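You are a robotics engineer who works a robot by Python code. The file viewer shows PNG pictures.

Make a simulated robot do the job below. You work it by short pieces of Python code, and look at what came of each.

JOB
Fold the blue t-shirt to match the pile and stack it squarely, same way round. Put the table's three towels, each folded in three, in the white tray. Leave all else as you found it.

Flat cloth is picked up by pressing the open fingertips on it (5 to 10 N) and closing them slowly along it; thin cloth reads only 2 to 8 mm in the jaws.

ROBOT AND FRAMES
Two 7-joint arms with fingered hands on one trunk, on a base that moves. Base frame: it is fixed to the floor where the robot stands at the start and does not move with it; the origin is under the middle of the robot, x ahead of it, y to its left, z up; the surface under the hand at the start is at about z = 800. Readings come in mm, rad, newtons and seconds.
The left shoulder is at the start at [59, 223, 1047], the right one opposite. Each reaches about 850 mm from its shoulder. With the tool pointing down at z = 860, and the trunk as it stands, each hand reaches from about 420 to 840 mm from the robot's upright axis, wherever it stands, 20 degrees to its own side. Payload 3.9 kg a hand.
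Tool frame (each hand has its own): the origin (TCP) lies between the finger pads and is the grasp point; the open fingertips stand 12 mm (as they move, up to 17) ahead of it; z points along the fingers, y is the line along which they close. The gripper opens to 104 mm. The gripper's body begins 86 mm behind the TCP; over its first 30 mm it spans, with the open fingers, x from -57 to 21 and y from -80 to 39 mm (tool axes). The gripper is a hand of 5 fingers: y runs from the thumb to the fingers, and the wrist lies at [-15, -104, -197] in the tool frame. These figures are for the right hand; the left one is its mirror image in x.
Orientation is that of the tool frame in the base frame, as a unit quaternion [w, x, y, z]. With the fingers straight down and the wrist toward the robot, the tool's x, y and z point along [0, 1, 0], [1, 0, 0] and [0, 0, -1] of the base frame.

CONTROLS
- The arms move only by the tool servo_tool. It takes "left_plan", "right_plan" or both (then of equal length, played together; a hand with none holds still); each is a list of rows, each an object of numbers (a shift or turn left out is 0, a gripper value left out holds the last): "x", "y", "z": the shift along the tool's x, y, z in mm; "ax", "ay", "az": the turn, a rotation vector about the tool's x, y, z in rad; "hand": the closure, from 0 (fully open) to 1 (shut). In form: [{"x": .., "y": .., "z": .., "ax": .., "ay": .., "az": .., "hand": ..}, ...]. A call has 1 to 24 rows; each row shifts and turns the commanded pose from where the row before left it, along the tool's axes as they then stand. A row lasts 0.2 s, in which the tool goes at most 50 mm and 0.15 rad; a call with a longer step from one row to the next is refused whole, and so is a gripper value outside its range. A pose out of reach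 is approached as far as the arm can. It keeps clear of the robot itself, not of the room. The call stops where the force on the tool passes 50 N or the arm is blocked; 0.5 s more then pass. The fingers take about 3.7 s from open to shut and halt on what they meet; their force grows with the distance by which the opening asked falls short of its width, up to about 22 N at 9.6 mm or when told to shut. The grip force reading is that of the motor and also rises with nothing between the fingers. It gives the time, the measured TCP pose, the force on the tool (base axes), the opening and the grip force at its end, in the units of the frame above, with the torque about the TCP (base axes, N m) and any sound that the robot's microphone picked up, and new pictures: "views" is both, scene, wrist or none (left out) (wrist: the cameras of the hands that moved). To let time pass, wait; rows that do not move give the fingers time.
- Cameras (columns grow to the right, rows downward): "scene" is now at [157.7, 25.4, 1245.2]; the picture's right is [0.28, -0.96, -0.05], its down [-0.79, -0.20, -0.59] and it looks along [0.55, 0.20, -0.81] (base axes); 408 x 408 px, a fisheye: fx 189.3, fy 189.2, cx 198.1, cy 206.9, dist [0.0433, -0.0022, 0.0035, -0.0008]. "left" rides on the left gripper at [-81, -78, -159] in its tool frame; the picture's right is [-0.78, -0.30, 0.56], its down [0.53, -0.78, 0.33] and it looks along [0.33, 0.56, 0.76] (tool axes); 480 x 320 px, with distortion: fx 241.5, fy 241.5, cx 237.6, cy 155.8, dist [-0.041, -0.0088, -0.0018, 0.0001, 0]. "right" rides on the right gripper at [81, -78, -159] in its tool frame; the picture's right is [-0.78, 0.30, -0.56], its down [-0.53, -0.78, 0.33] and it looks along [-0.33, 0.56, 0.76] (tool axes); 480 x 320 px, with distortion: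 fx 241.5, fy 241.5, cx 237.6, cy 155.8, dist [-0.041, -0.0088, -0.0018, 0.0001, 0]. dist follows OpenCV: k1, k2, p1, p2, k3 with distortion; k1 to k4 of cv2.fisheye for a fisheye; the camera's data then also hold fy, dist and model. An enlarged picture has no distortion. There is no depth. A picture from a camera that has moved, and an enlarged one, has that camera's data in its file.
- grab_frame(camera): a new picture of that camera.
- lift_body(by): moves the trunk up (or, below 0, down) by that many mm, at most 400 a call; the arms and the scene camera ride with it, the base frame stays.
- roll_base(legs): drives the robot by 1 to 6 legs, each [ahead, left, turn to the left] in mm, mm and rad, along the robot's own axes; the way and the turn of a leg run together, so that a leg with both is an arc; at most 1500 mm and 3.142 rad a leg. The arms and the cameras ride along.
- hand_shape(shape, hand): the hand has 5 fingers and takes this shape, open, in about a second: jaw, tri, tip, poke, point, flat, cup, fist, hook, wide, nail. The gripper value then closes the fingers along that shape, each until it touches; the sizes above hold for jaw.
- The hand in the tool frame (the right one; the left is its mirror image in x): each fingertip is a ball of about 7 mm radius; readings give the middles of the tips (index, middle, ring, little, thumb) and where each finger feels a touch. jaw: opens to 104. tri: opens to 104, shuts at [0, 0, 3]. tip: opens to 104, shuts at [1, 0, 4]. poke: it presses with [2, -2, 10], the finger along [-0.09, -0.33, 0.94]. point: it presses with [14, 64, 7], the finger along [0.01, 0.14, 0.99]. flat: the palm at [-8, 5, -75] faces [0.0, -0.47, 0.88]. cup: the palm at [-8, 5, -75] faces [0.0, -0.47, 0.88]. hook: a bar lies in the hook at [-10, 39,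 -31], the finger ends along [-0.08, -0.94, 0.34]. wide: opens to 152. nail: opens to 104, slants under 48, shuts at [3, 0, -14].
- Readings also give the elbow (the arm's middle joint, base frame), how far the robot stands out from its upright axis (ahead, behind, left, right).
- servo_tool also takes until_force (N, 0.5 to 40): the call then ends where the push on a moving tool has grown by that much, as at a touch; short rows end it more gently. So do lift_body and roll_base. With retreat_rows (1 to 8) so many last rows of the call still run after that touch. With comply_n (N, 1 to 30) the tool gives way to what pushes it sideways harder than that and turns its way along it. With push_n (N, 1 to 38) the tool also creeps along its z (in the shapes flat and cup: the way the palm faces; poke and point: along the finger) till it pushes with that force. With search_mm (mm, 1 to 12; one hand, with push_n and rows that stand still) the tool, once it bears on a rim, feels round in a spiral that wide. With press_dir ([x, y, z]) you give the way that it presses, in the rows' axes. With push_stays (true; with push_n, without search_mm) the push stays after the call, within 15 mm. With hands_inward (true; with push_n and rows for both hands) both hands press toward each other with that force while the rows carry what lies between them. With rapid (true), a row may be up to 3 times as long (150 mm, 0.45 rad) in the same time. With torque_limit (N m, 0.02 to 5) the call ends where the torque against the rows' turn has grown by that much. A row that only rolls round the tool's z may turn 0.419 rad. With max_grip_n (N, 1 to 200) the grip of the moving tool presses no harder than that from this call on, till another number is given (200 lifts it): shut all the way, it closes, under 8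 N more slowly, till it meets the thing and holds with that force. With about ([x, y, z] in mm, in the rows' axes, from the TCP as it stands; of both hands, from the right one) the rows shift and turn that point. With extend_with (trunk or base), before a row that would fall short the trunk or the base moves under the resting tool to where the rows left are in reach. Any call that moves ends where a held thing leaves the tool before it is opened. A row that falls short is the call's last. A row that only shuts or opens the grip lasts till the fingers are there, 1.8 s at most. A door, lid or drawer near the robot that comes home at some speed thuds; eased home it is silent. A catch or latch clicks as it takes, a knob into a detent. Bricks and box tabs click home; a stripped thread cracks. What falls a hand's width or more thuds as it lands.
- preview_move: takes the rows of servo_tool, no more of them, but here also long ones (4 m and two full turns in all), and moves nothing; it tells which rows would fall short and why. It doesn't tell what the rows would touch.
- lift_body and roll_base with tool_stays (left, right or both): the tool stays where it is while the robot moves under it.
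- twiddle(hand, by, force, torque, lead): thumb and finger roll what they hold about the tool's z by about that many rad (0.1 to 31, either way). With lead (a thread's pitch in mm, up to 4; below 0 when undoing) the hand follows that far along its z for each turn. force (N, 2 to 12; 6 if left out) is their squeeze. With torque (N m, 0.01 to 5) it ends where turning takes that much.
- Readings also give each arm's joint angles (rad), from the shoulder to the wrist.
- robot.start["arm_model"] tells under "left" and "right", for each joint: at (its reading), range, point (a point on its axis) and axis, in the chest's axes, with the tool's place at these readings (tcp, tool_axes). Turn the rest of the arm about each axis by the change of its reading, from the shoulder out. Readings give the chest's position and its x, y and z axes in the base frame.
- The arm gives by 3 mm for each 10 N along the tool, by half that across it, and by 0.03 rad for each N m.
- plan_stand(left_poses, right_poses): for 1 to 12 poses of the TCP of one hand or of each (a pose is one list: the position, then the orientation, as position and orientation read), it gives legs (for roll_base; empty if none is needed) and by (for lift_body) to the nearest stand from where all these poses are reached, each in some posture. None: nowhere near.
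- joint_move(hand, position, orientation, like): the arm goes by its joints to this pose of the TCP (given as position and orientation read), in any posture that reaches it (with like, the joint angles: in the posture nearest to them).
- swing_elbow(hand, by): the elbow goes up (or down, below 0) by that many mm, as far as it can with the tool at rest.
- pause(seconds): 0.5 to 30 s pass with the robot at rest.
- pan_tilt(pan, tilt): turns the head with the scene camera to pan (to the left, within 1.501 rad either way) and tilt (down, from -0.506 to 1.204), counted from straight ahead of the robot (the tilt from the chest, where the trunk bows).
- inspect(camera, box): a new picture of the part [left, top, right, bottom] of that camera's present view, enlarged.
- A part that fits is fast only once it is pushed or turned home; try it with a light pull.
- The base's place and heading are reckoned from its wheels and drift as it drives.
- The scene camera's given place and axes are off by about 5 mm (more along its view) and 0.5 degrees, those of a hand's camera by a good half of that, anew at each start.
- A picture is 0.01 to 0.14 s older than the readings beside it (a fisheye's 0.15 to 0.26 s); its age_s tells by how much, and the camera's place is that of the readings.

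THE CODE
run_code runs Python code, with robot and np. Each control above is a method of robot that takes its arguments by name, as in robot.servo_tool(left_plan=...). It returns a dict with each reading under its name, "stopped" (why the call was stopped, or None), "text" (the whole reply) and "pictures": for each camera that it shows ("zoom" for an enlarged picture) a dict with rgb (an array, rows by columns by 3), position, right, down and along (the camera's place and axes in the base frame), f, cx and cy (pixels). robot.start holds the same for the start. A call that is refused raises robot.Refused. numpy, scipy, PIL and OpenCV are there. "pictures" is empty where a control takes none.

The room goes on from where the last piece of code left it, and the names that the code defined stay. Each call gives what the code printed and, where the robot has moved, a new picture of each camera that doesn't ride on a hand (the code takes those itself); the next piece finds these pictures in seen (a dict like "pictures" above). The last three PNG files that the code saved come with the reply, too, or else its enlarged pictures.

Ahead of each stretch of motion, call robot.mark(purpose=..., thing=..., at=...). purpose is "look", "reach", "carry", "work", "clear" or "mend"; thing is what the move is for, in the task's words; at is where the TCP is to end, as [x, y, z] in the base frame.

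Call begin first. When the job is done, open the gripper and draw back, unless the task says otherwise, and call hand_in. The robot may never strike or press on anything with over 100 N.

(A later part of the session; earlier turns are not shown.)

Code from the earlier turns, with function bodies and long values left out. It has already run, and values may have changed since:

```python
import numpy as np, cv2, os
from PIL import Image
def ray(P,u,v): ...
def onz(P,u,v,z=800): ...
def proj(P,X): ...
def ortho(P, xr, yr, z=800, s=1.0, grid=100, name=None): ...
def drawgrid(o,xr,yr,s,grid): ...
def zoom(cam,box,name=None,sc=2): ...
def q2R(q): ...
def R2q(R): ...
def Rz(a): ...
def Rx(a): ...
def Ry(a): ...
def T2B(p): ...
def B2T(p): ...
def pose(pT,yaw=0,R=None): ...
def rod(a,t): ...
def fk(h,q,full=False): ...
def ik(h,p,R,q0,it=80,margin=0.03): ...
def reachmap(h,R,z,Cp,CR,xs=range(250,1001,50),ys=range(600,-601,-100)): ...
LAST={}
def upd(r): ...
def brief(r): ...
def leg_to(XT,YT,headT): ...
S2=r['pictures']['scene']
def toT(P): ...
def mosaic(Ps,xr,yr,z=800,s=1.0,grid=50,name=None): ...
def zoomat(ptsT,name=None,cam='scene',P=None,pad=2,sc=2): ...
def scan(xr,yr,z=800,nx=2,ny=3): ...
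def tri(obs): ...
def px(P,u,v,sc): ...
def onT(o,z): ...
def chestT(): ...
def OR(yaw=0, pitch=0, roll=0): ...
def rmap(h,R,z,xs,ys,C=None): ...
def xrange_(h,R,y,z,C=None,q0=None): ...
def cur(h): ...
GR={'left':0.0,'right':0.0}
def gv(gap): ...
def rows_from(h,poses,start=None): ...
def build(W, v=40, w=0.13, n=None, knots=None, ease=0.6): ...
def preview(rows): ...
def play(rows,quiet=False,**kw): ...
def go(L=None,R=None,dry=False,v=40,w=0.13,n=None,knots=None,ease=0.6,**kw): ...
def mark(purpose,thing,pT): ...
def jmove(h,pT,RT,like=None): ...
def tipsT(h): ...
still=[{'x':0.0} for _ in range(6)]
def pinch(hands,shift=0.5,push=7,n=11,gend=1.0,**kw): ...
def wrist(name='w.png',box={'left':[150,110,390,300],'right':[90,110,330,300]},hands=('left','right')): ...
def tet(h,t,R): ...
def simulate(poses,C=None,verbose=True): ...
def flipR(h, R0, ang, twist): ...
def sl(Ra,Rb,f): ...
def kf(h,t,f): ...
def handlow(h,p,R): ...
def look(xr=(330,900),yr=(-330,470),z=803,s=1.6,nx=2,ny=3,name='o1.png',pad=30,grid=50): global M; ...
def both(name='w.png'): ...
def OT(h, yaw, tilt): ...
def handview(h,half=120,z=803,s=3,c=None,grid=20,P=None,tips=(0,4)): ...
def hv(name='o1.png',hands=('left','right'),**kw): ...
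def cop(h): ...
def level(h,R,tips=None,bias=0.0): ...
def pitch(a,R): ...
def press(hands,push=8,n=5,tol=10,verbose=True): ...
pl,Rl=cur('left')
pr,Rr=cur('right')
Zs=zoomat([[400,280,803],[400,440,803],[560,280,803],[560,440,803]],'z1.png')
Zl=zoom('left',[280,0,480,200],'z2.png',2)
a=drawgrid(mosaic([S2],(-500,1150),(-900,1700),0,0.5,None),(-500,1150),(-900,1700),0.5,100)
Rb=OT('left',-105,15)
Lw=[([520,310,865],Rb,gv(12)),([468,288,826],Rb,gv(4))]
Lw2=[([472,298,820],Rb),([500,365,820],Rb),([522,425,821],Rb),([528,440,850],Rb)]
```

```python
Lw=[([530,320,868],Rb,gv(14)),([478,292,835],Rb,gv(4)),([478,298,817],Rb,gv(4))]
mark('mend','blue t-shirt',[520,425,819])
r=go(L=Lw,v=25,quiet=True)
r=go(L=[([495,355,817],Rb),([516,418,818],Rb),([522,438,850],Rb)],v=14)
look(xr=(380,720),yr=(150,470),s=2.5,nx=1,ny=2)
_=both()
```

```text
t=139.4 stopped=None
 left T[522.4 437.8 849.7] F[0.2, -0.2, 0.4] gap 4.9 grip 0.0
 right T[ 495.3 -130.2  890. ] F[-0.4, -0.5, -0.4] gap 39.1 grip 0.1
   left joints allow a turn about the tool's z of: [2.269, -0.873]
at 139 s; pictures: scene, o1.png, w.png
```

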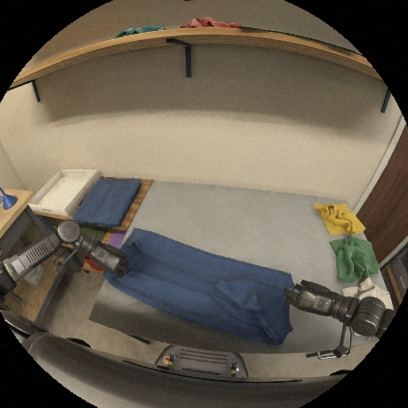

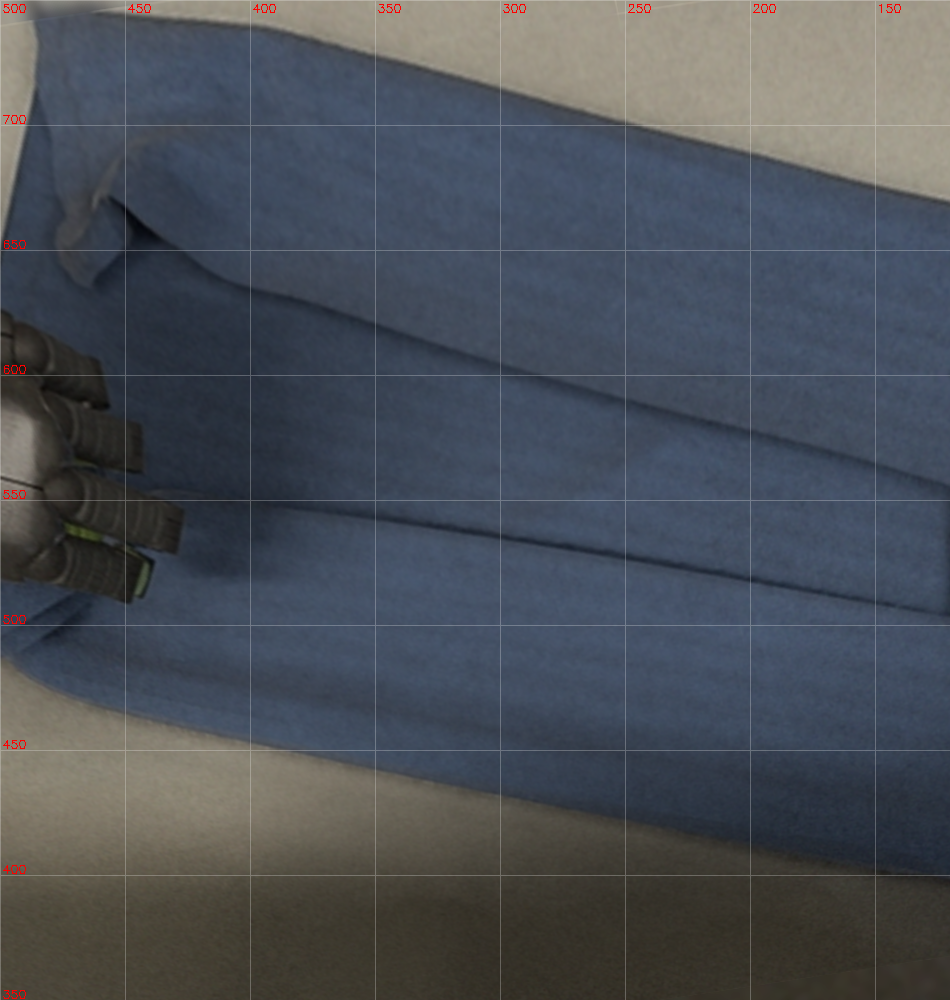

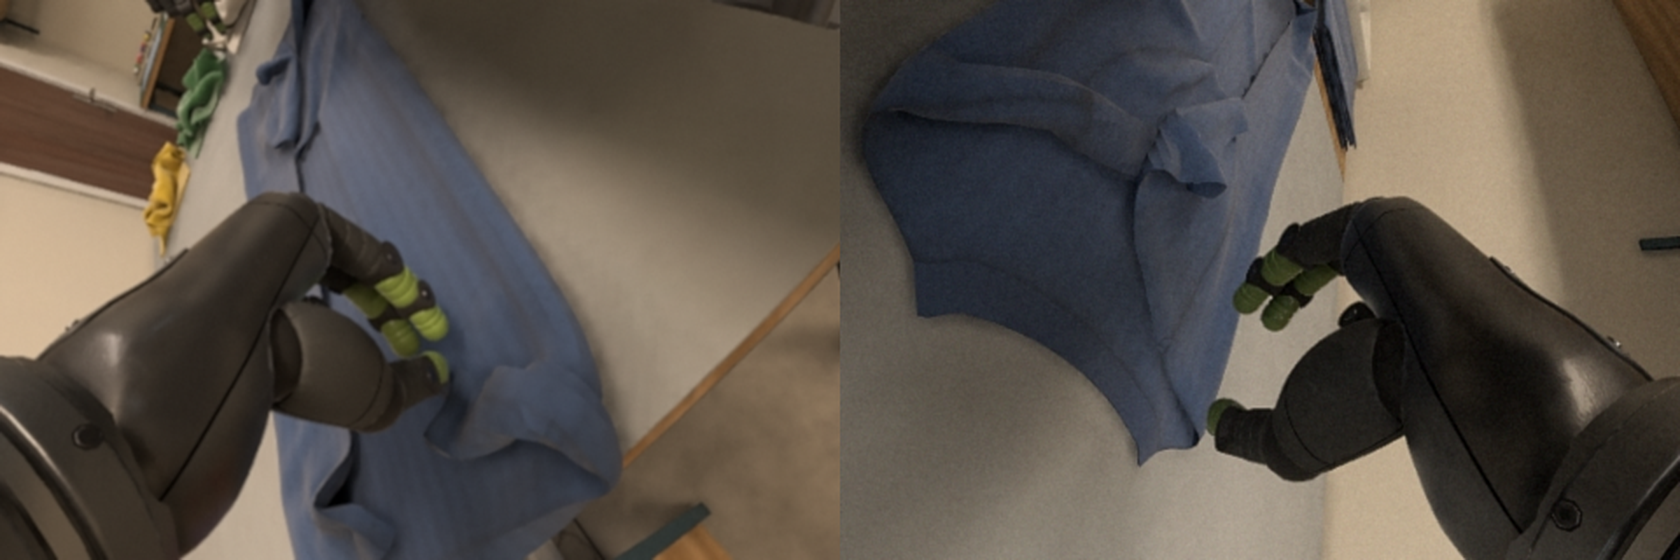

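```python
look(xr=(310,800),yr=(-250,600),s=1.6,nx=2,ny=3)
Zl=zoom('left',[200,140,400,320],'z2.png',2)
```

```text
at 139 s; pictures: o1.png, z2.png
```

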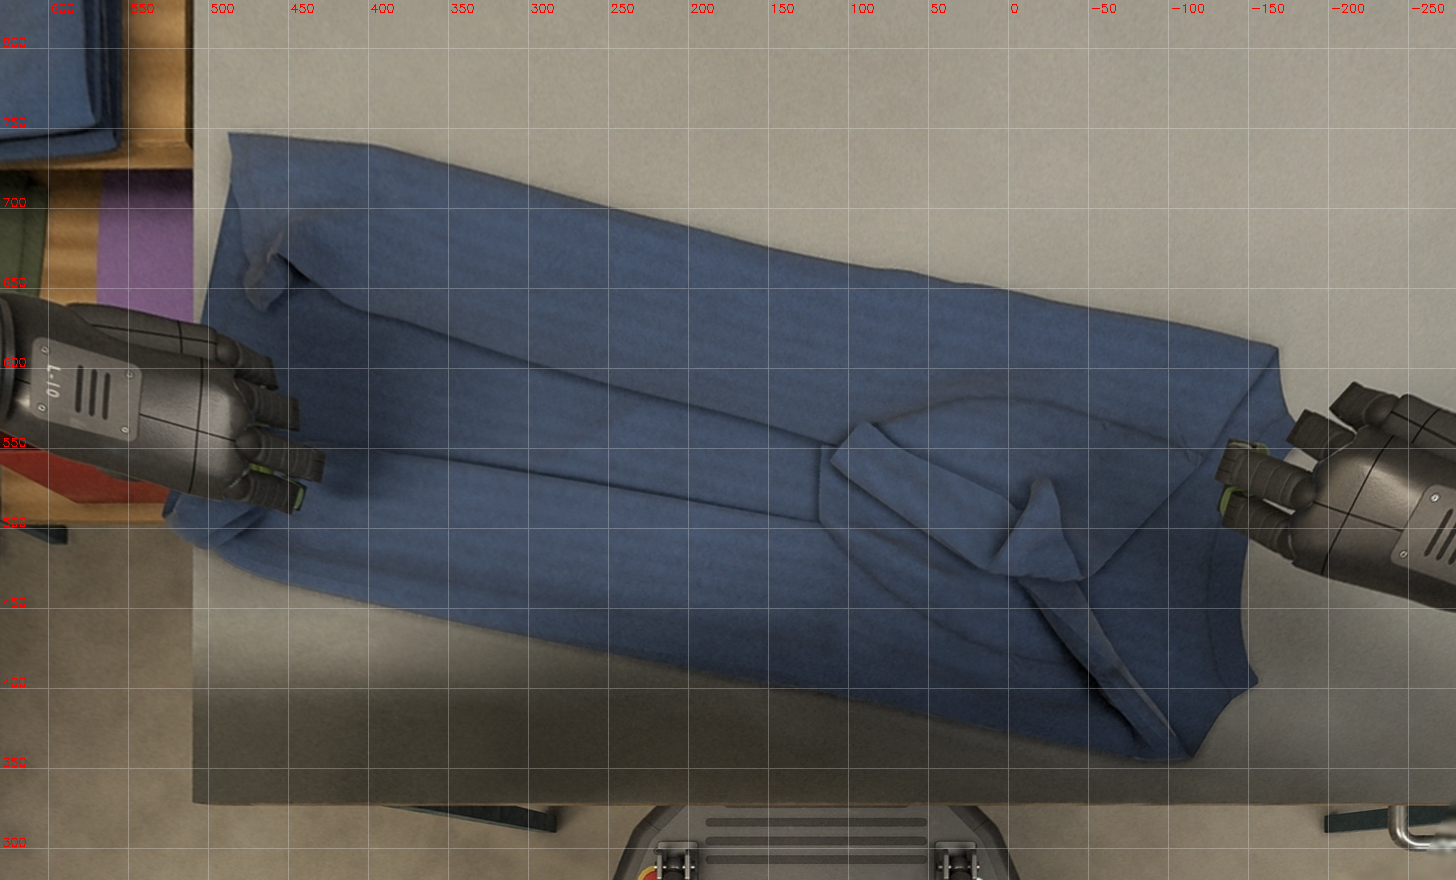

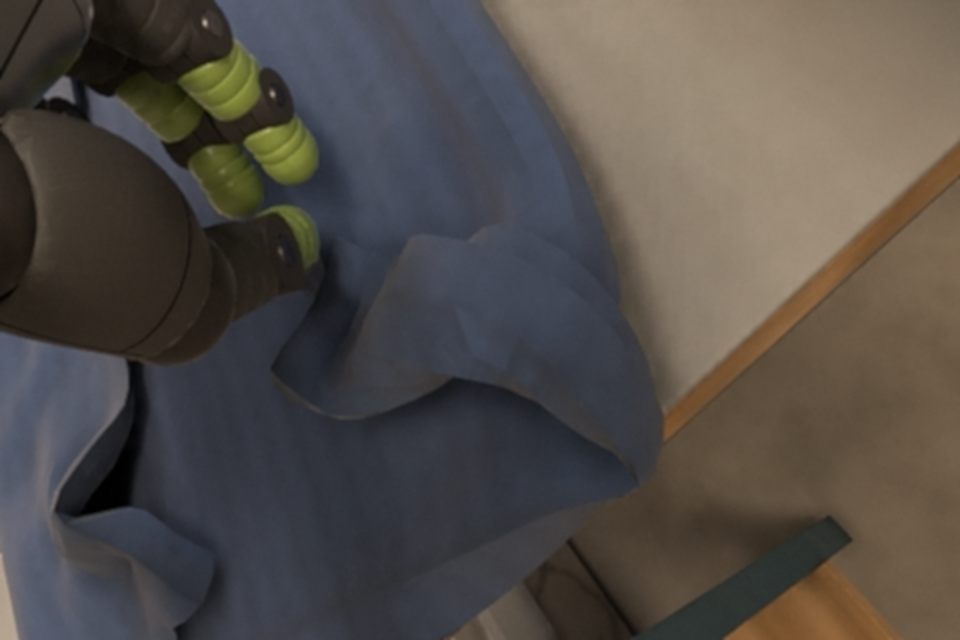

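```python
mark('reach','blue t-shirt',[385,-97,815])
r=go(L=[([560,380,890],OT('left',-75,5),gv(33))],R=[([580,-60,905],OT('right',50,15),gv(33))],quiet=True)
r=brief(robot.roll_base(legs=[leg_to(30,-100,0)]))
RLa=OT('left',-60,0);RRa=OT('right',15,0)
Lw=[([385,-40,875],RLa),([385,-97,850],RLa)];Rw=[([540,-200,885],RRa),([586,-150,850],RRa)]
go(L=Lw,R=Rw,dry=True)
look(xr=(310,800),yr=(-250,600),s=1.6,nx=2,ny=3)
```

```text
t=144.4 stopped=None
 left T[392.1 165.  889.4] F[0.3, -0.2, 0.3] gap 33.1 grip 0.0
 right T[ 413.1 -276.4  904.3] F[0.0, 0.0, -0.1] gap 33.8 grip 0.2
8 rows: every row is in reach
left fingertips at the last pose, as now bent (base frame): [[406.0, -39.0, 846.0], [419.0, -28.0, 846.0], [410.0, 6.0, 905.0], [418.0, 14.0, 912.0], [380.0, 2.0, 847.0]]
right fingertips at the last pose, as now bent (base frame): [[622.0, -7.0, 846.0], [629.0, -23.0, 846.0], [610.0, -51.0, 905.0], [614.0, -61.0, 912.0], [582.0, -37.0, 847.0]]
at 144 s; pictures: scene, o1.png
```

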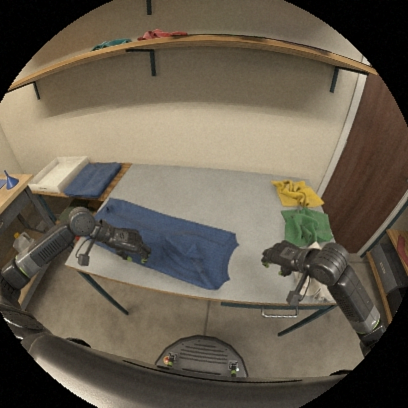

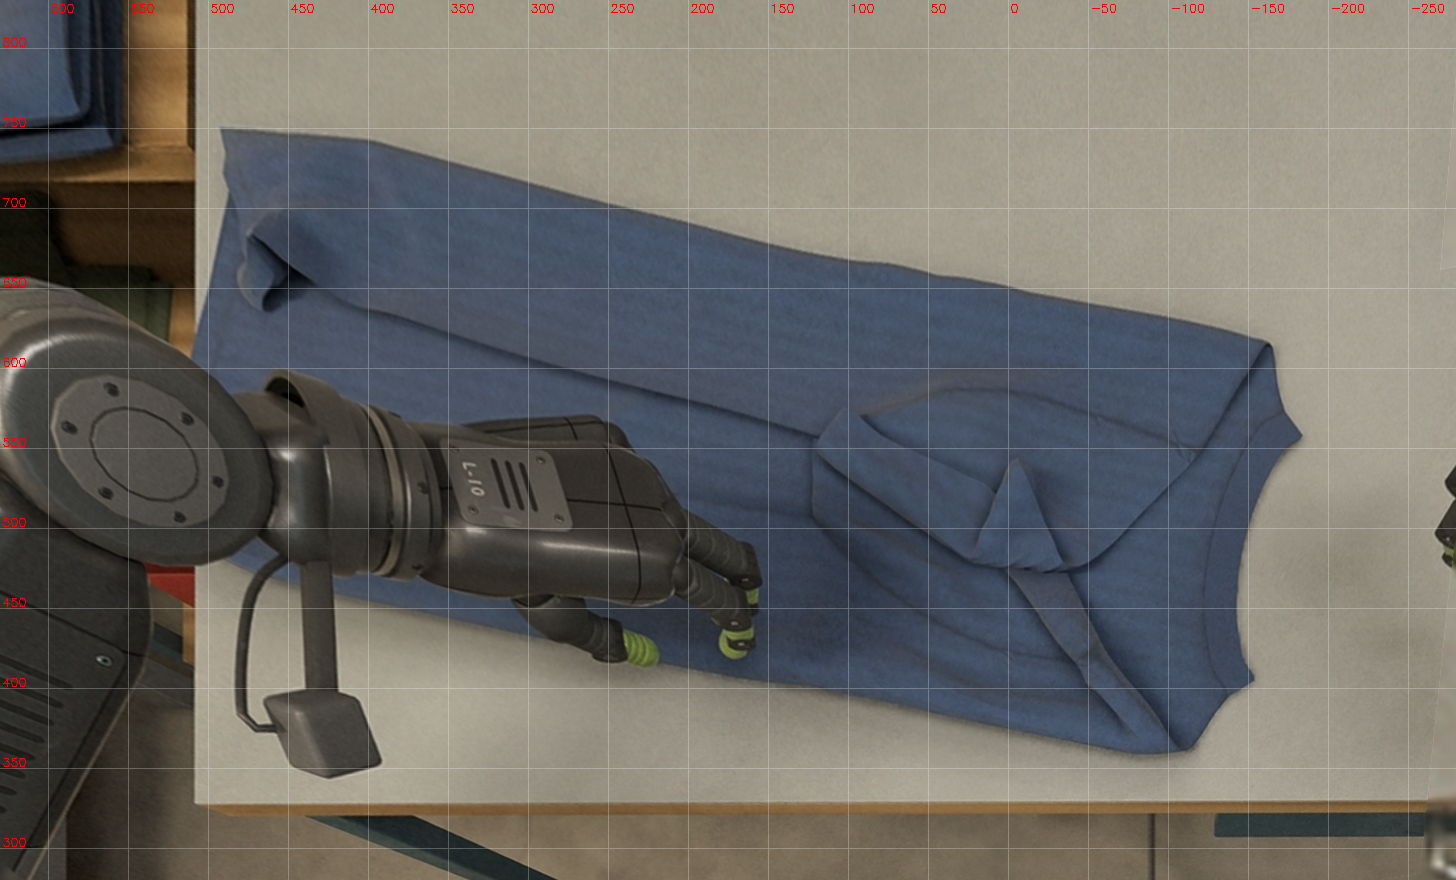

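```python
Lw=[([388,-30,875],RLa),([388,-95,842],RLa)];Rw=[([540,-200,885],RRa),([589,-147,842],RRa)]
r=go(L=Lw,R=Rw)
print(r['left_fingertips'],r['right_fingertips'])
hv(half=90,s=4,tips=(0,1,4),z=805)
```

```text
t=147.4 stopped=None
 left T[387.5 -94.5 842.3] F[-0.1, 0.2, 0.3] gap 33.1 grip 0.1
 right T[ 589.1 -147.2  842.1] F[0.1, -0.3, -0.1] gap 33.8 grip 0.1
   left joints allow a turn about the tool's z of: [1.92, -1.571]
   right joints allow a turn about the tool's z of: [1.745, -1.745]
[[-7.8, 23.9, 3.7], [8.8, 24.4, 4.2], [25.0, -7.3, -55.0], [36.6, -7.3, -61.8], [0.1, -23.7, 3.6]] [[9.1, 24.4, 3.2], [-9.3, 22.9, 4.0], [-24.9, -7.6, -55.1], [-35.9, -8.0, -62.5], [0.0, -25.2, 2.8]]
at 147 s; pictures: scene, o1.png
```

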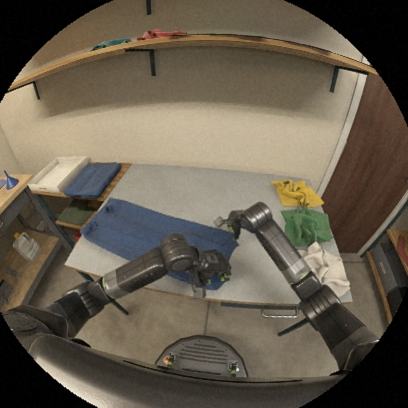

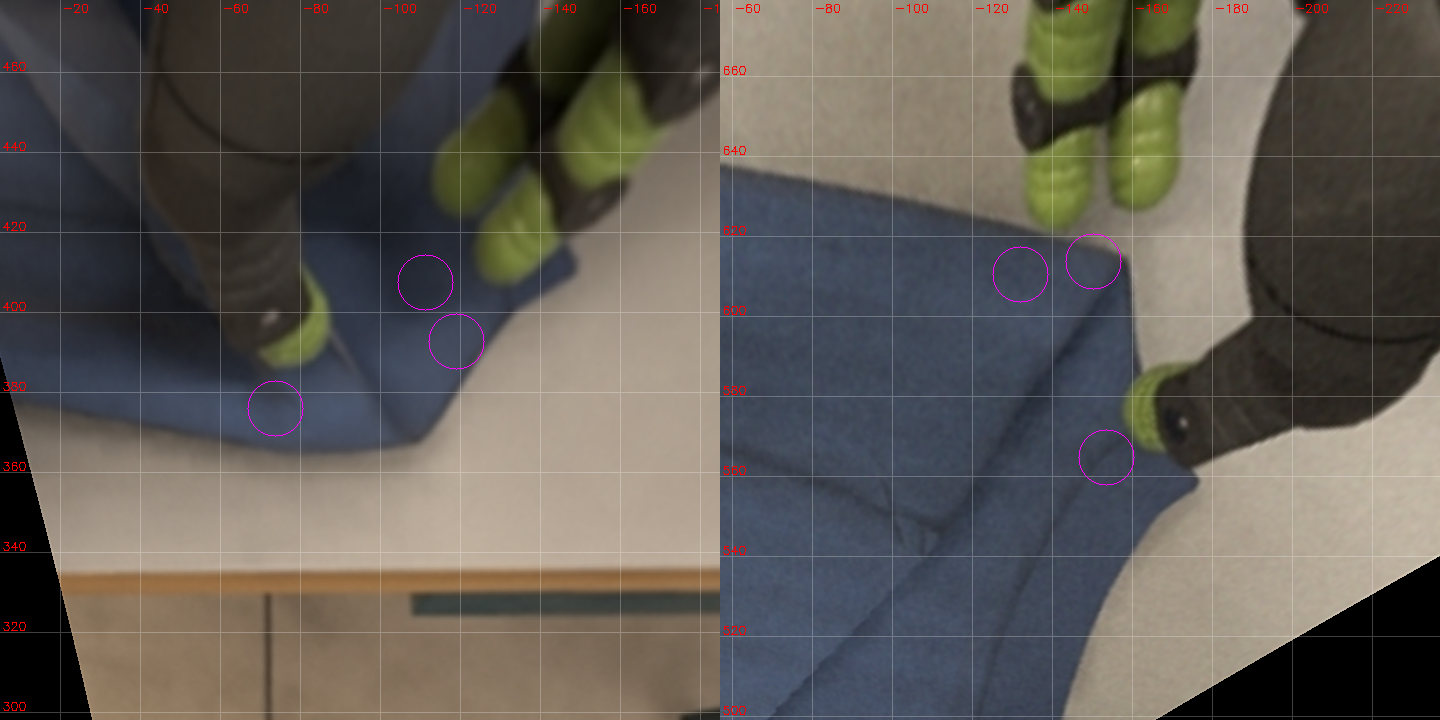

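```python
def press(hands,push=8,n=5,verbose=True,lim=0.8,gain=0.008):
    r=upd(robot.servo_tool(**{h+'_plan':[dict(x=0.0)]*n for h in hands},push_n=push))
    for it in range(2):
        if min(LAST[h+'_wrist_force'][2] for h in hands)<push*0.6:
            r=upd(robot.servo_tool(**{h+'_plan':[dict(x=0.0)]*4 for h in hands},push_n=push))
    for it in range(3):
        cs={h:float(cop(h)[1]/(LAST[h+'_finger_gap']/2+7)) for h in hands}
        if verbose: print('balance',{h:round(c,2) for h,c in cs.items()},{h:round(float(cur(h)[0][2]),1) for h in hands})
        if max(abs(c) for c in cs.values())<lim or it==2:break
        pl={h+'_plan':[dict(ax=float(-gain*np.clip(cs[h],-1,1)*25/(LAST[h+'_finger_gap']/2+7)) if abs(cs[h])>=lim else 0.0)]*2+[dict(x=0.0)] for h in hands}
        r=upd(robot.servo_tool(**pl,push_n=push))
    return r
r=go(L=[([391,-91,821],RLa@Rx(0.02))],R=[([585,-141,821],RRa@Rx(-0.03))],v=15,quiet=True)
press(['left','right'])
r=pinch(['left','right'],shift={'left':0.4,'right':-0.4},push=8,n=10)
wrist()
```

```text
balance {'left': -1.4, 'right': 0.35} {'left': 815.2, 'right': 814.9}
balance {'left': -0.96, 'right': 0.73} {'left': 815.3, 'right': 815.2}
balance {'left': -0.77, 'right': 0.78} {'left': 814.8, 'right': 815.0}
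t=154.9 stopped=None
 left T[ 397.4 -102.4  811.4] F[0.6, 2.1, 8.2] gap 3.0 grip 22.1
 right T[ 574.8 -142.3  813.8] F[-0.1, -0.2, 10.1] gap 2.3 grip 22.3
   left joints allow a turn about the tool's z of: [1.745, -1.571]
   right joints allow a turn about the tool's z of: [1.396, -1.92]
at 155 s; pictures: scene, w.png
```

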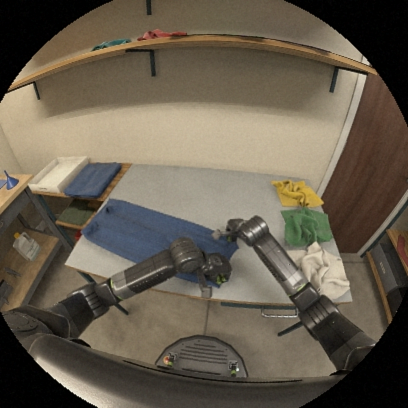

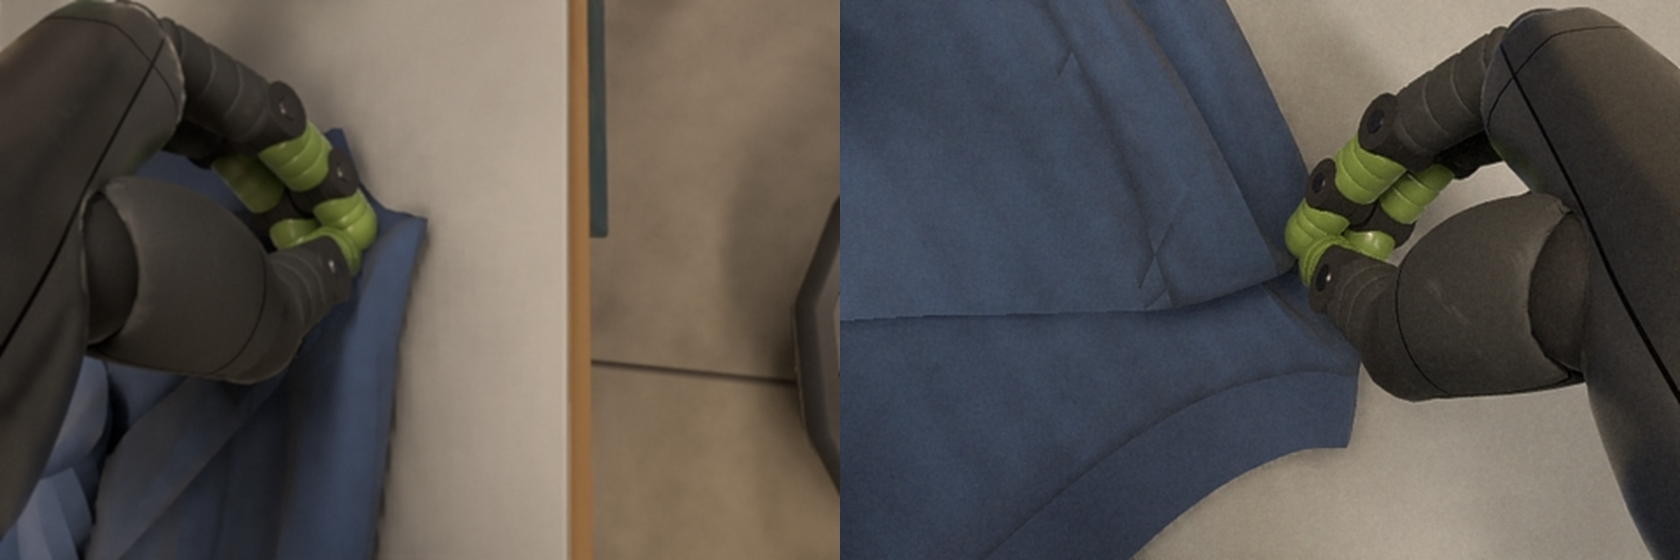

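```python
print(LAST['left_fingertips'],LAST['right_fingertips'])
mark('work','blue t-shirt',[400,-90,870])
pl,Rl=cur('left');pr,Rr=cur('right')
r=go(L=[(pl+[3,10,60],None)],R=[(pr+[3,10,58],None)],v=14)
wrist(box={'left':[120,60,440,320],'right':[40,60,360,320]})
Z=zoomat([[330,-220,803],[330,100,803],[680,-220,900],[680,100,900]],'z1.png',sc=2.2)
```

```text
[[-8.8, 4.5, 2.2], [8.1, 2.8, 0.7], [24.9, -3.9, -65.0], [37.1, -6.1, -70.8], [-1.3, 0.2, -1.6]] [[7.5, 7.1, 3.4], [-8.4, 3.0, 0.8], [-24.5, -3.6, -65.6], [-37.0, -5.4, -71.4], [1.8, 0.8, -1.6]]
t=155.8 stopped=stopped in row 3 (right hand): the held thing left the tool; the commanded pose is now the measured one
 left T[398.7 -97.9 833.4] F[0.2, 0.1, 0.3] gap 0.0 grip 22.0
 right T[ 575.4 -138.7  832.5] F[-0.1, -0.2, -0.1] gap 1.1 grip 22.0
   left joints allow a turn about the tool's z of: [1.745, -1.571]
   right joints allow a turn about the tool's z of: [1.396, -1.92]
   stopped in row 3 (right hand): the held thing left the tool; the commanded pose is now the measured one
at 156 s; pictures: scene, w.png, z1.png
```

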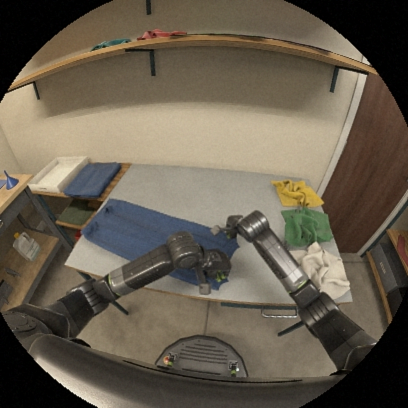

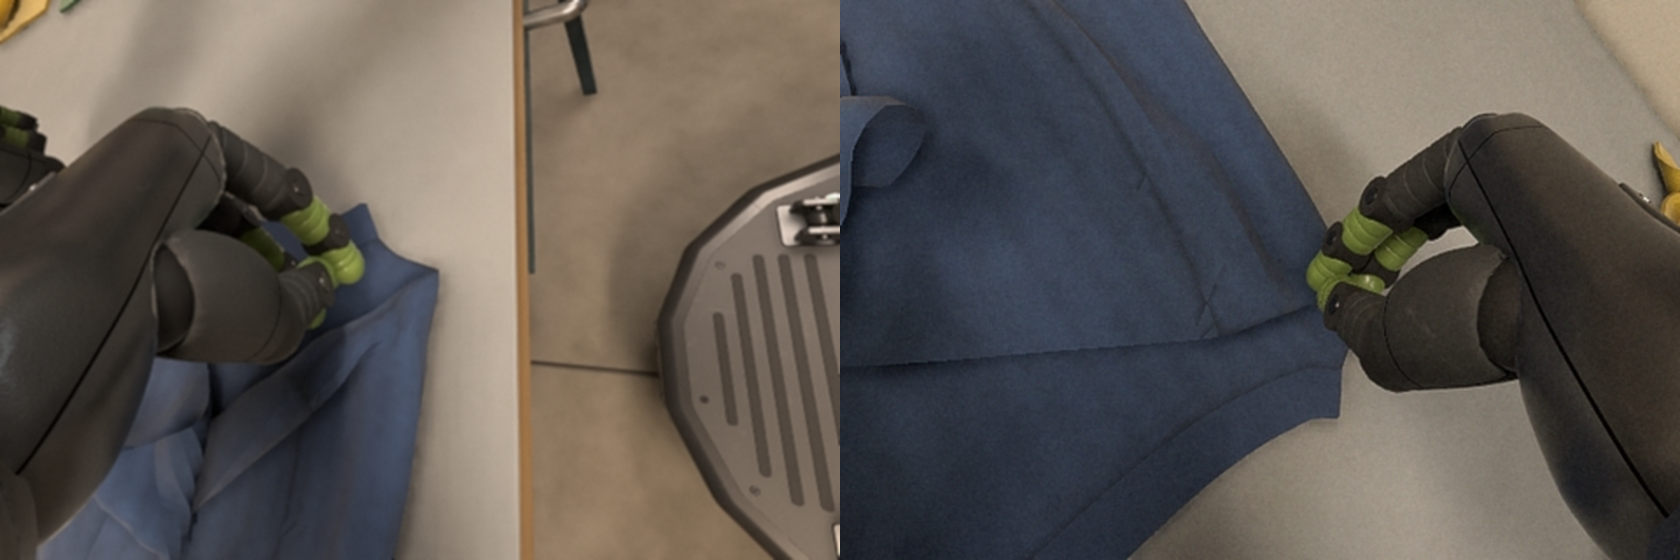

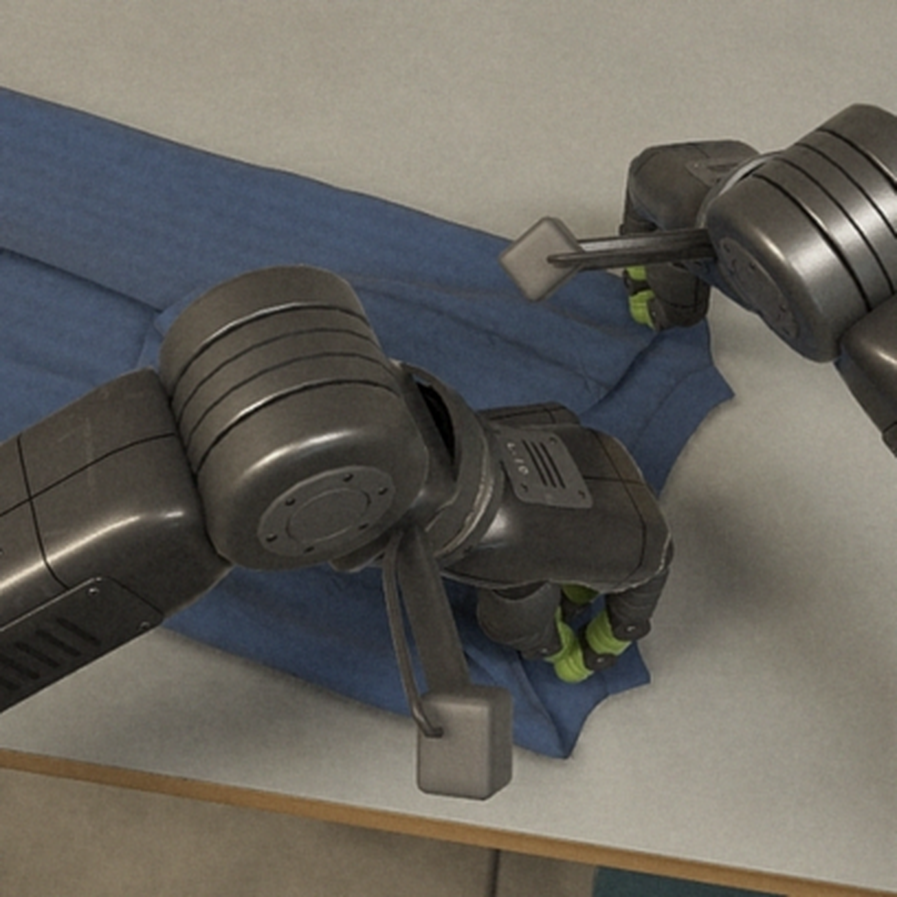

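```python
mark('mend','blue t-shirt',[390,-105,815])
r=go(L=[([392,-98,848],RLa)],R=[([578,-142,848],RRa)],v=15,quiet=True)
robot.hand_shape(shape='jaw',hand='left');r=upd(robot.hand_shape(shape='jaw',hand='right'));GR['left']=GR['right']=0.0
r=go(L=[([390,-98,845],RLa,gv(50))],R=[([575,-142,845],RRa,gv(50))],ease=0)
r=brief(robot.servo_tool(left_plan=still[:2],right_plan=still[:2]))
print(r['left_fingertips'],r['right_fingertips'],r['left_ft_torque'],r['right_ft_torque'])
hv(half=90,s=4,tips=(0,1,2,4),z=805)
```

```text
t=165.2 stopped=None
 left T[390.2 -98.  845.1] F[-0.2, -0.2, 0.2] gap 50.2 grip 0.1
 right T[ 575.3 -142.2  845.3] F[0.0, -0.2, 0.1] gap 50.2 grip 0.1
   left joints allow a turn about the tool's z of: [1.92, -1.571]
   right joints allow a turn about the tool's z of: [1.571, -1.92]
t=165.7 stopped=None
 left T[390.2 -98.  845.2] F[-0.2, -0.1, 0.3] gap 50.2 grip 0.1
 right T[ 575.4 -142.1  845.3] F[0.0, -0.2, 0.0] gap 50.2 grip 0.2
   left joints allow a turn about the tool's z of: [1.92, -1.571]
   right joints allow a turn about the tool's z of: [1.571, -1.92]
[[-5.9, 32.1, 4.1], [10.6, 32.6, 3.2], [27.3, 32.6, -0.3], [42.4, 33.2, -11.9], [-0.3, -33.5, 2.8]] [[6.1, 32.8, 4.1], [-11.1, 31.4, 4.1], [-28.6, 33.4, -0.6], [-43.3, 33.3, -12.6], [-0.4, -32.6, 3.0]] [0.03, -0.01, 0.01] [0.03, -0.01, 0.01]
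at 166 s; pictures: scene, o1.png
```

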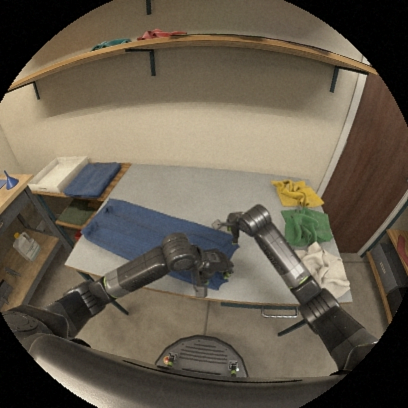

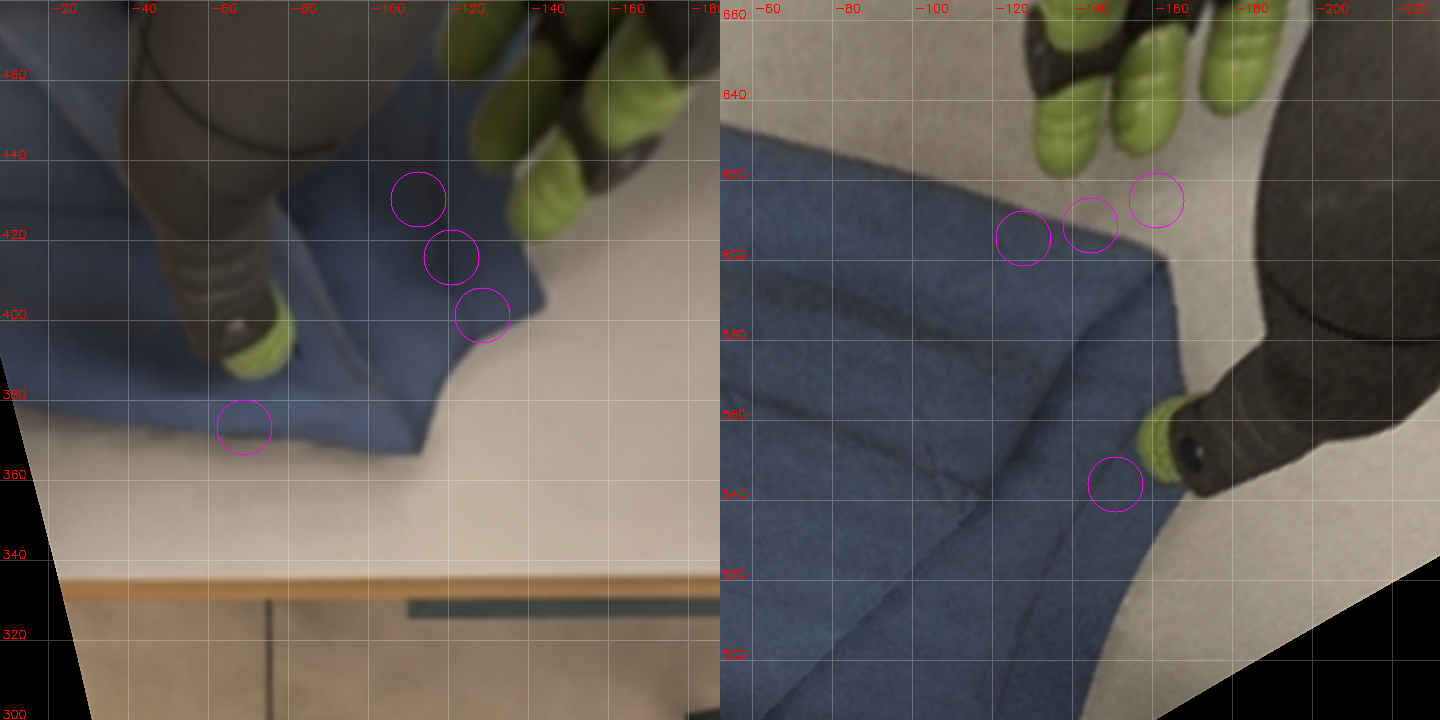

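```python
Z0={}
def zero(hands):
    for h in hands: Z0[h]=(np.array(LAST[h+'_wrist_force']),np.array(LAST[h+'_ft_torque']))
def bal(h):
    F=B2T(np.array(LAST[h+'_wrist_force'])-Z0[h][0]);t=B2T(np.array(LAST[h+'_ft_torque'])-Z0[h][1])*1000;p,R=cur(h)
    y=R[:,1].copy();y[2]=0;y/=np.linalg.norm(y);ax=np.cross(y,[0,0,1.])
    # torque about ax of a force at s*y-11*z
    s=(t@ax-11*(F@y))/max(F[2],0.5)
    return float(s/(LAST[h+'_finger_gap']/2+7)),float(F[2])
def tiltrow(h,b,gain): return float(-gain*np.clip(b,-1,1)*25/(LAST[h+'_finger_gap']/2+7))
def press(hands,push=9,n=5,lim=0.55,gain=0.009,its=4):
    r=upd(robot.servo_tool(**{h+'_plan':[dict(x=0.0)]*n for h in hands},push_n=push))
    for it in range(2):
        if min(bal(h)[1] for h in hands)<push*0.6:
            r=upd(robot.servo_tool(**{h+'_plan':[dict(x=0.0)]*4 for h in hands},push_n=push))
    for it in range(its+1):
        cs={h:bal(h)[0] for h in hands}
        print('balance',{h:np.round(bal(h),2).tolist() for h in hands},{h:round(float(cur(h)[0][2]),1) for h in hands})
        if max(abs(c) for c in cs.values())<lim or it==its:break
        pl={h+'_plan':[dict(ax=tiltrow(h,cs[h],gain*(1.6 if abs(cs[h])>0.85 else 1)) if abs(cs[h])>=lim else 0.0)]*2+[dict(x=0.0)] for h in hands}
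        r=upd(robot.servo_tool(**pl,push_n=push))
    return r
RLa=OT('left',-101,0);RRa=OT('right',79,0)
Lw=[([400,-77,840],RLa,gv(70))];Rw=[([574,-115,840],RRa,gv(70))]
go(L=Lw,R=Rw,dry=True)
mark('reach','blue t-shirt',[400,-77,815])
r=go(L=Lw,R=Rw);zero(['left','right'])
print(r['left_fingertips'],r['right_fingertips'])
hv(half=90,s=4,tips=(0,1,2,4),z=805)
```

```text
10 rows: every row is in reach
left fingertips at the last pose, as now bent (base frame): [[402.0, -25.0, 836.0], [419.0, -25.0, 836.0], [435.0, -26.0, 840.0], [450.0, -26.0, 852.0], [406.0, 40.0, 837.0]]
right fingertips at the last pose, as now bent (base frame): [[578.0, 38.0, 836.0], [595.0, 38.0, 836.0], [612.0, 39.0, 840.0], [627.0, 41.0, 852.0], [586.0, -27.0, 837.0]]
t=168.2 stopped=None
 left T[400.1 -76.6 840.2] F[-0.1, -0.1, 0.1] gap 69.5 grip 0.0
 right T[ 573.9 -114.6  840.3] F[0.1, -0.6, -0.3] gap 70.7 grip 0.0
   left joints allow a turn about the tool's z of: [2.618, -2.443]
   right joints allow a turn about the tool's z of: [2.443, -0.698]
[[-6.5, 40.9, 4.0], [10.7, 41.9, 4.4], [26.7, 41.6, 0.2], [42.9, 43.7, -13.3], [0.2, -41.4, 3.4]] [[6.1, 41.5, 4.4], [-10.9, 42.7, 4.4], [-28.5, 42.7, -0.4], [-42.2, 41.7, -11.5], [0.4, -43.0, 3.3]]
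at 168 s; pictures: scene, o1.png
```

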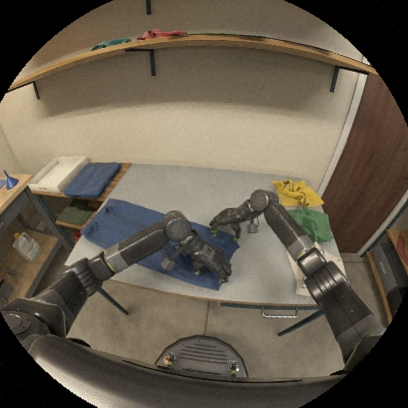

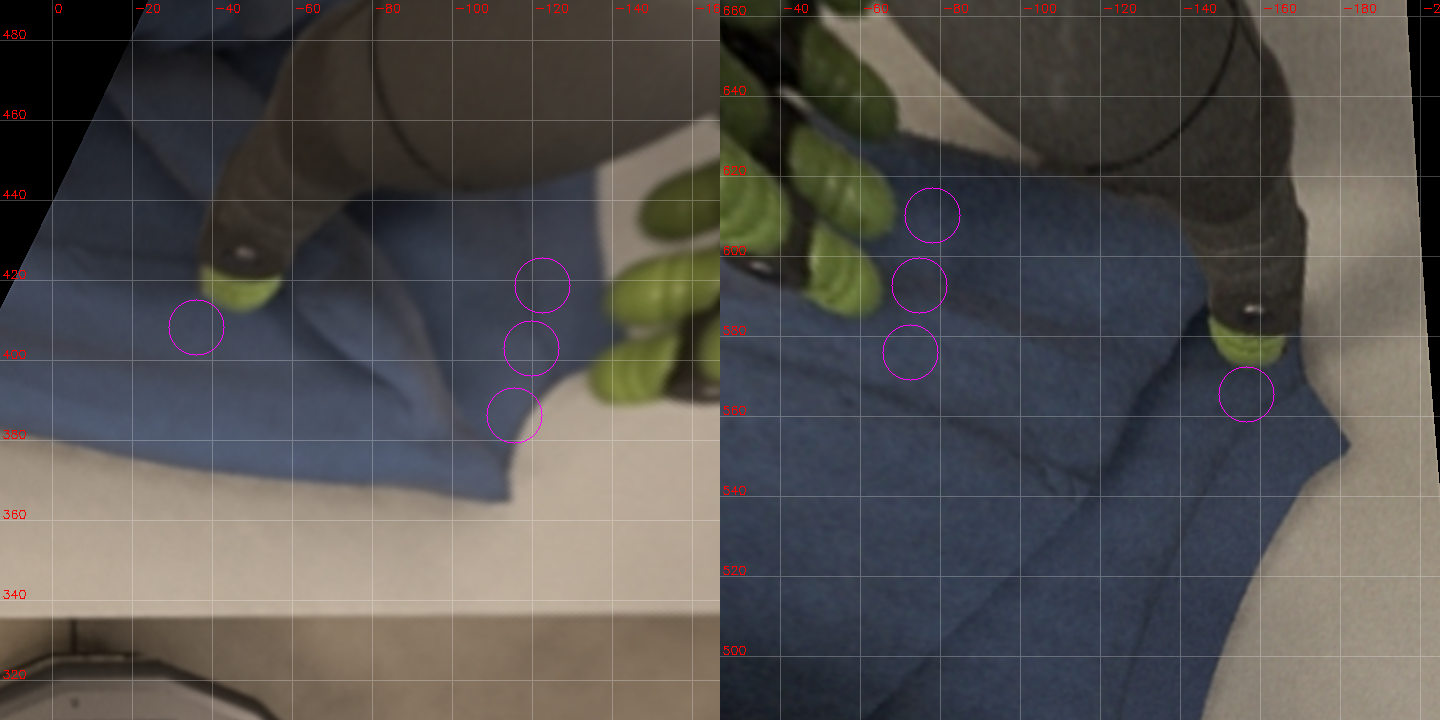

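```python
def pinch2(hands,push=9,shift=0.0,stops=(0.6,0.3),rate=4.5,gain=0.008):
    gap0={h:104*(1-GR[h]) for h in hands}
    for f in list(stops)+[0.0]:
        n=max(3,int(np.ceil(max(104*(1-GR[h])-gap0[h]*f for h in hands)/rate)))
        plans={}
        for h in hands:
            g0=GR[h];g1=gv(gap0[h]*f);sh=shift[h] if isinstance(shift,dict) else shift
            b=bal(h)[0];a=tiltrow(h,b,gain) if abs(b)>0.5 else 0.0
            plans[h+'_plan']=[dict(y=round(sh*104*(g1-g0)/n,3),ax=a if i<2 else 0.0,hand=round(g0+(g1-g0)*(i+1)/n,4)) for i in range(n)]
            if f==0: plans[h+'_plan']+=[dict(x=0.0,hand=1.0)]*2
            GR[h]=g1
        r=upd(robot.servo_tool(**plans,push_n=push))
        print(' ',{h:(LAST[h+'_finger_gap'],LAST[h+'_finger_force'],np.round(bal(h),2).tolist()) for h in hands},r['stopped'])
        if r['stopped']:break
    return r
r=go(L=[([400,-72,821],RLa@Rx(0.006))],R=[([574,-113,821],RRa@Rx(-0.028))],v=15,quiet=True)
press(['left','right'])
r=pinch2(['left','right']);brief(r)
wrist()
```

```text
balance {'left': [-0.11, 9.9], 'right': [-0.12, 8.5]} {'left': 813.6, 'right': 813.6}
  {'left': (44.1, 0.0, [-0.69, 9.4]), 'right': (36.9, 1.3, [0.17, 8.4])} None
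  {'left': (19.8, 1.1, [-0.46, 11.2]), 'right': (20.1, 4.5, [-0.11, 9.8])} None
  {'left': (9.5, 21.5, [0.94, 9.6]), 'right': (8.4, 22.3, [0.02, 10.2])} None
t=180.1 stopped=None
 left T[400.2 -73.7 813.1] F[0.3, 0.5, 9.7] gap 9.5 grip 21.5
 right T[ 574.5 -111.3  814.4] F[-0.3, 0.9, 9.9] gap 8.4 grip 22.3
   left joints allow a turn about the tool's z of: [2.618, -2.443]
   right joints allow a turn about the tool's z of: [2.269, -0.524]
at 181 s; pictures: scene, w.png
```

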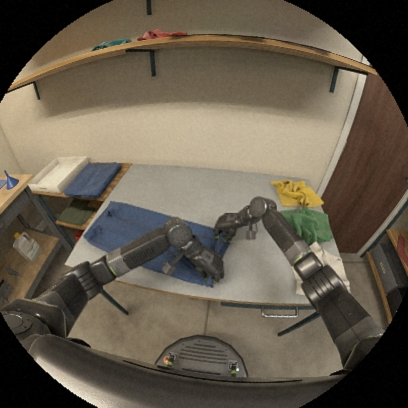

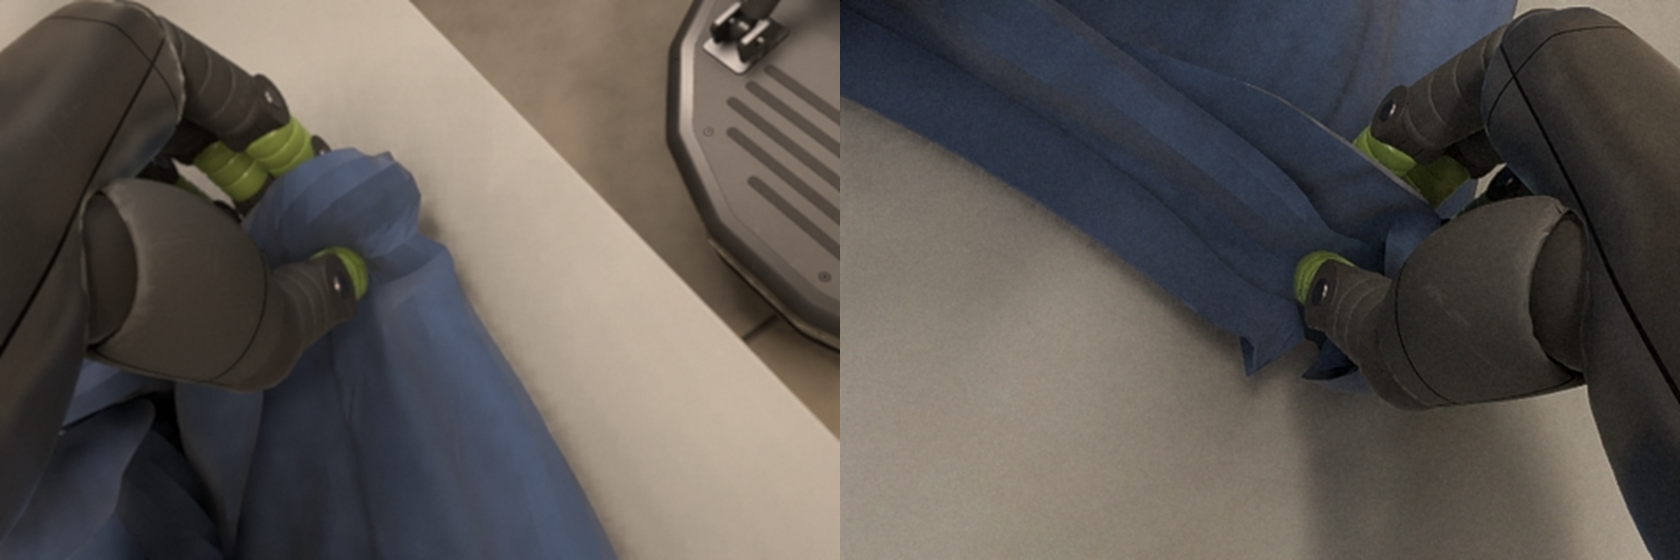

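```python
u=np.array([0.19,0.98,0]);u/=np.linalg.norm(u);UP=np.array([0,0,1.])
pl,Rl=cur('left');pr,Rr=cur('right');pl0,pr0=pl.copy(),pr.copy()
mark('work','blue t-shirt',pl+u*470+UP*20)
Lw=[(pl+u*12+UP*45,None),(pl+u*80+UP*145,None)];Rw=[(pr+u*12+UP*45,None),(pr+u*80+UP*145,None)]
r=go(L=Lw,R=Rw,v=20)
if not r['stopped']:
    b=B2T(LAST['robot x, y, heading'][:2]+[0])+u*300
    r=brief(robot.roll_base(legs=[leg_to(b[0],b[1],0)]))
look(xr=(330,800),yr=(-50,560),s=1.6,nx=2,ny=3)
_=both()
```

```text
t=183.8 stopped=None
 left T[415.6   6.  954. ] F[-1.9, 3.1, 0.8] gap 4.9 grip 22.1
 right T[589.7 -33.  952. ] F[-0.6, -0.3, -0.7] gap 5.3 grip 21.6
   left joints allow a turn about the tool's z of: [2.618, -1.92]
   right joints allow a turn about the tool's z of: [2.269, -0.524]
t=186.8 stopped=None
 left T[474.5 296.4 953.7] F[0.4, -0.1, -0.5] gap 4.6 grip 22.1
 right T[648.1 255.8 951.6] F[-0.7, -0.3, -0.3] gap 5.3 grip 21.7
at 189 s; pictures: scene, o1.png, w.png
```

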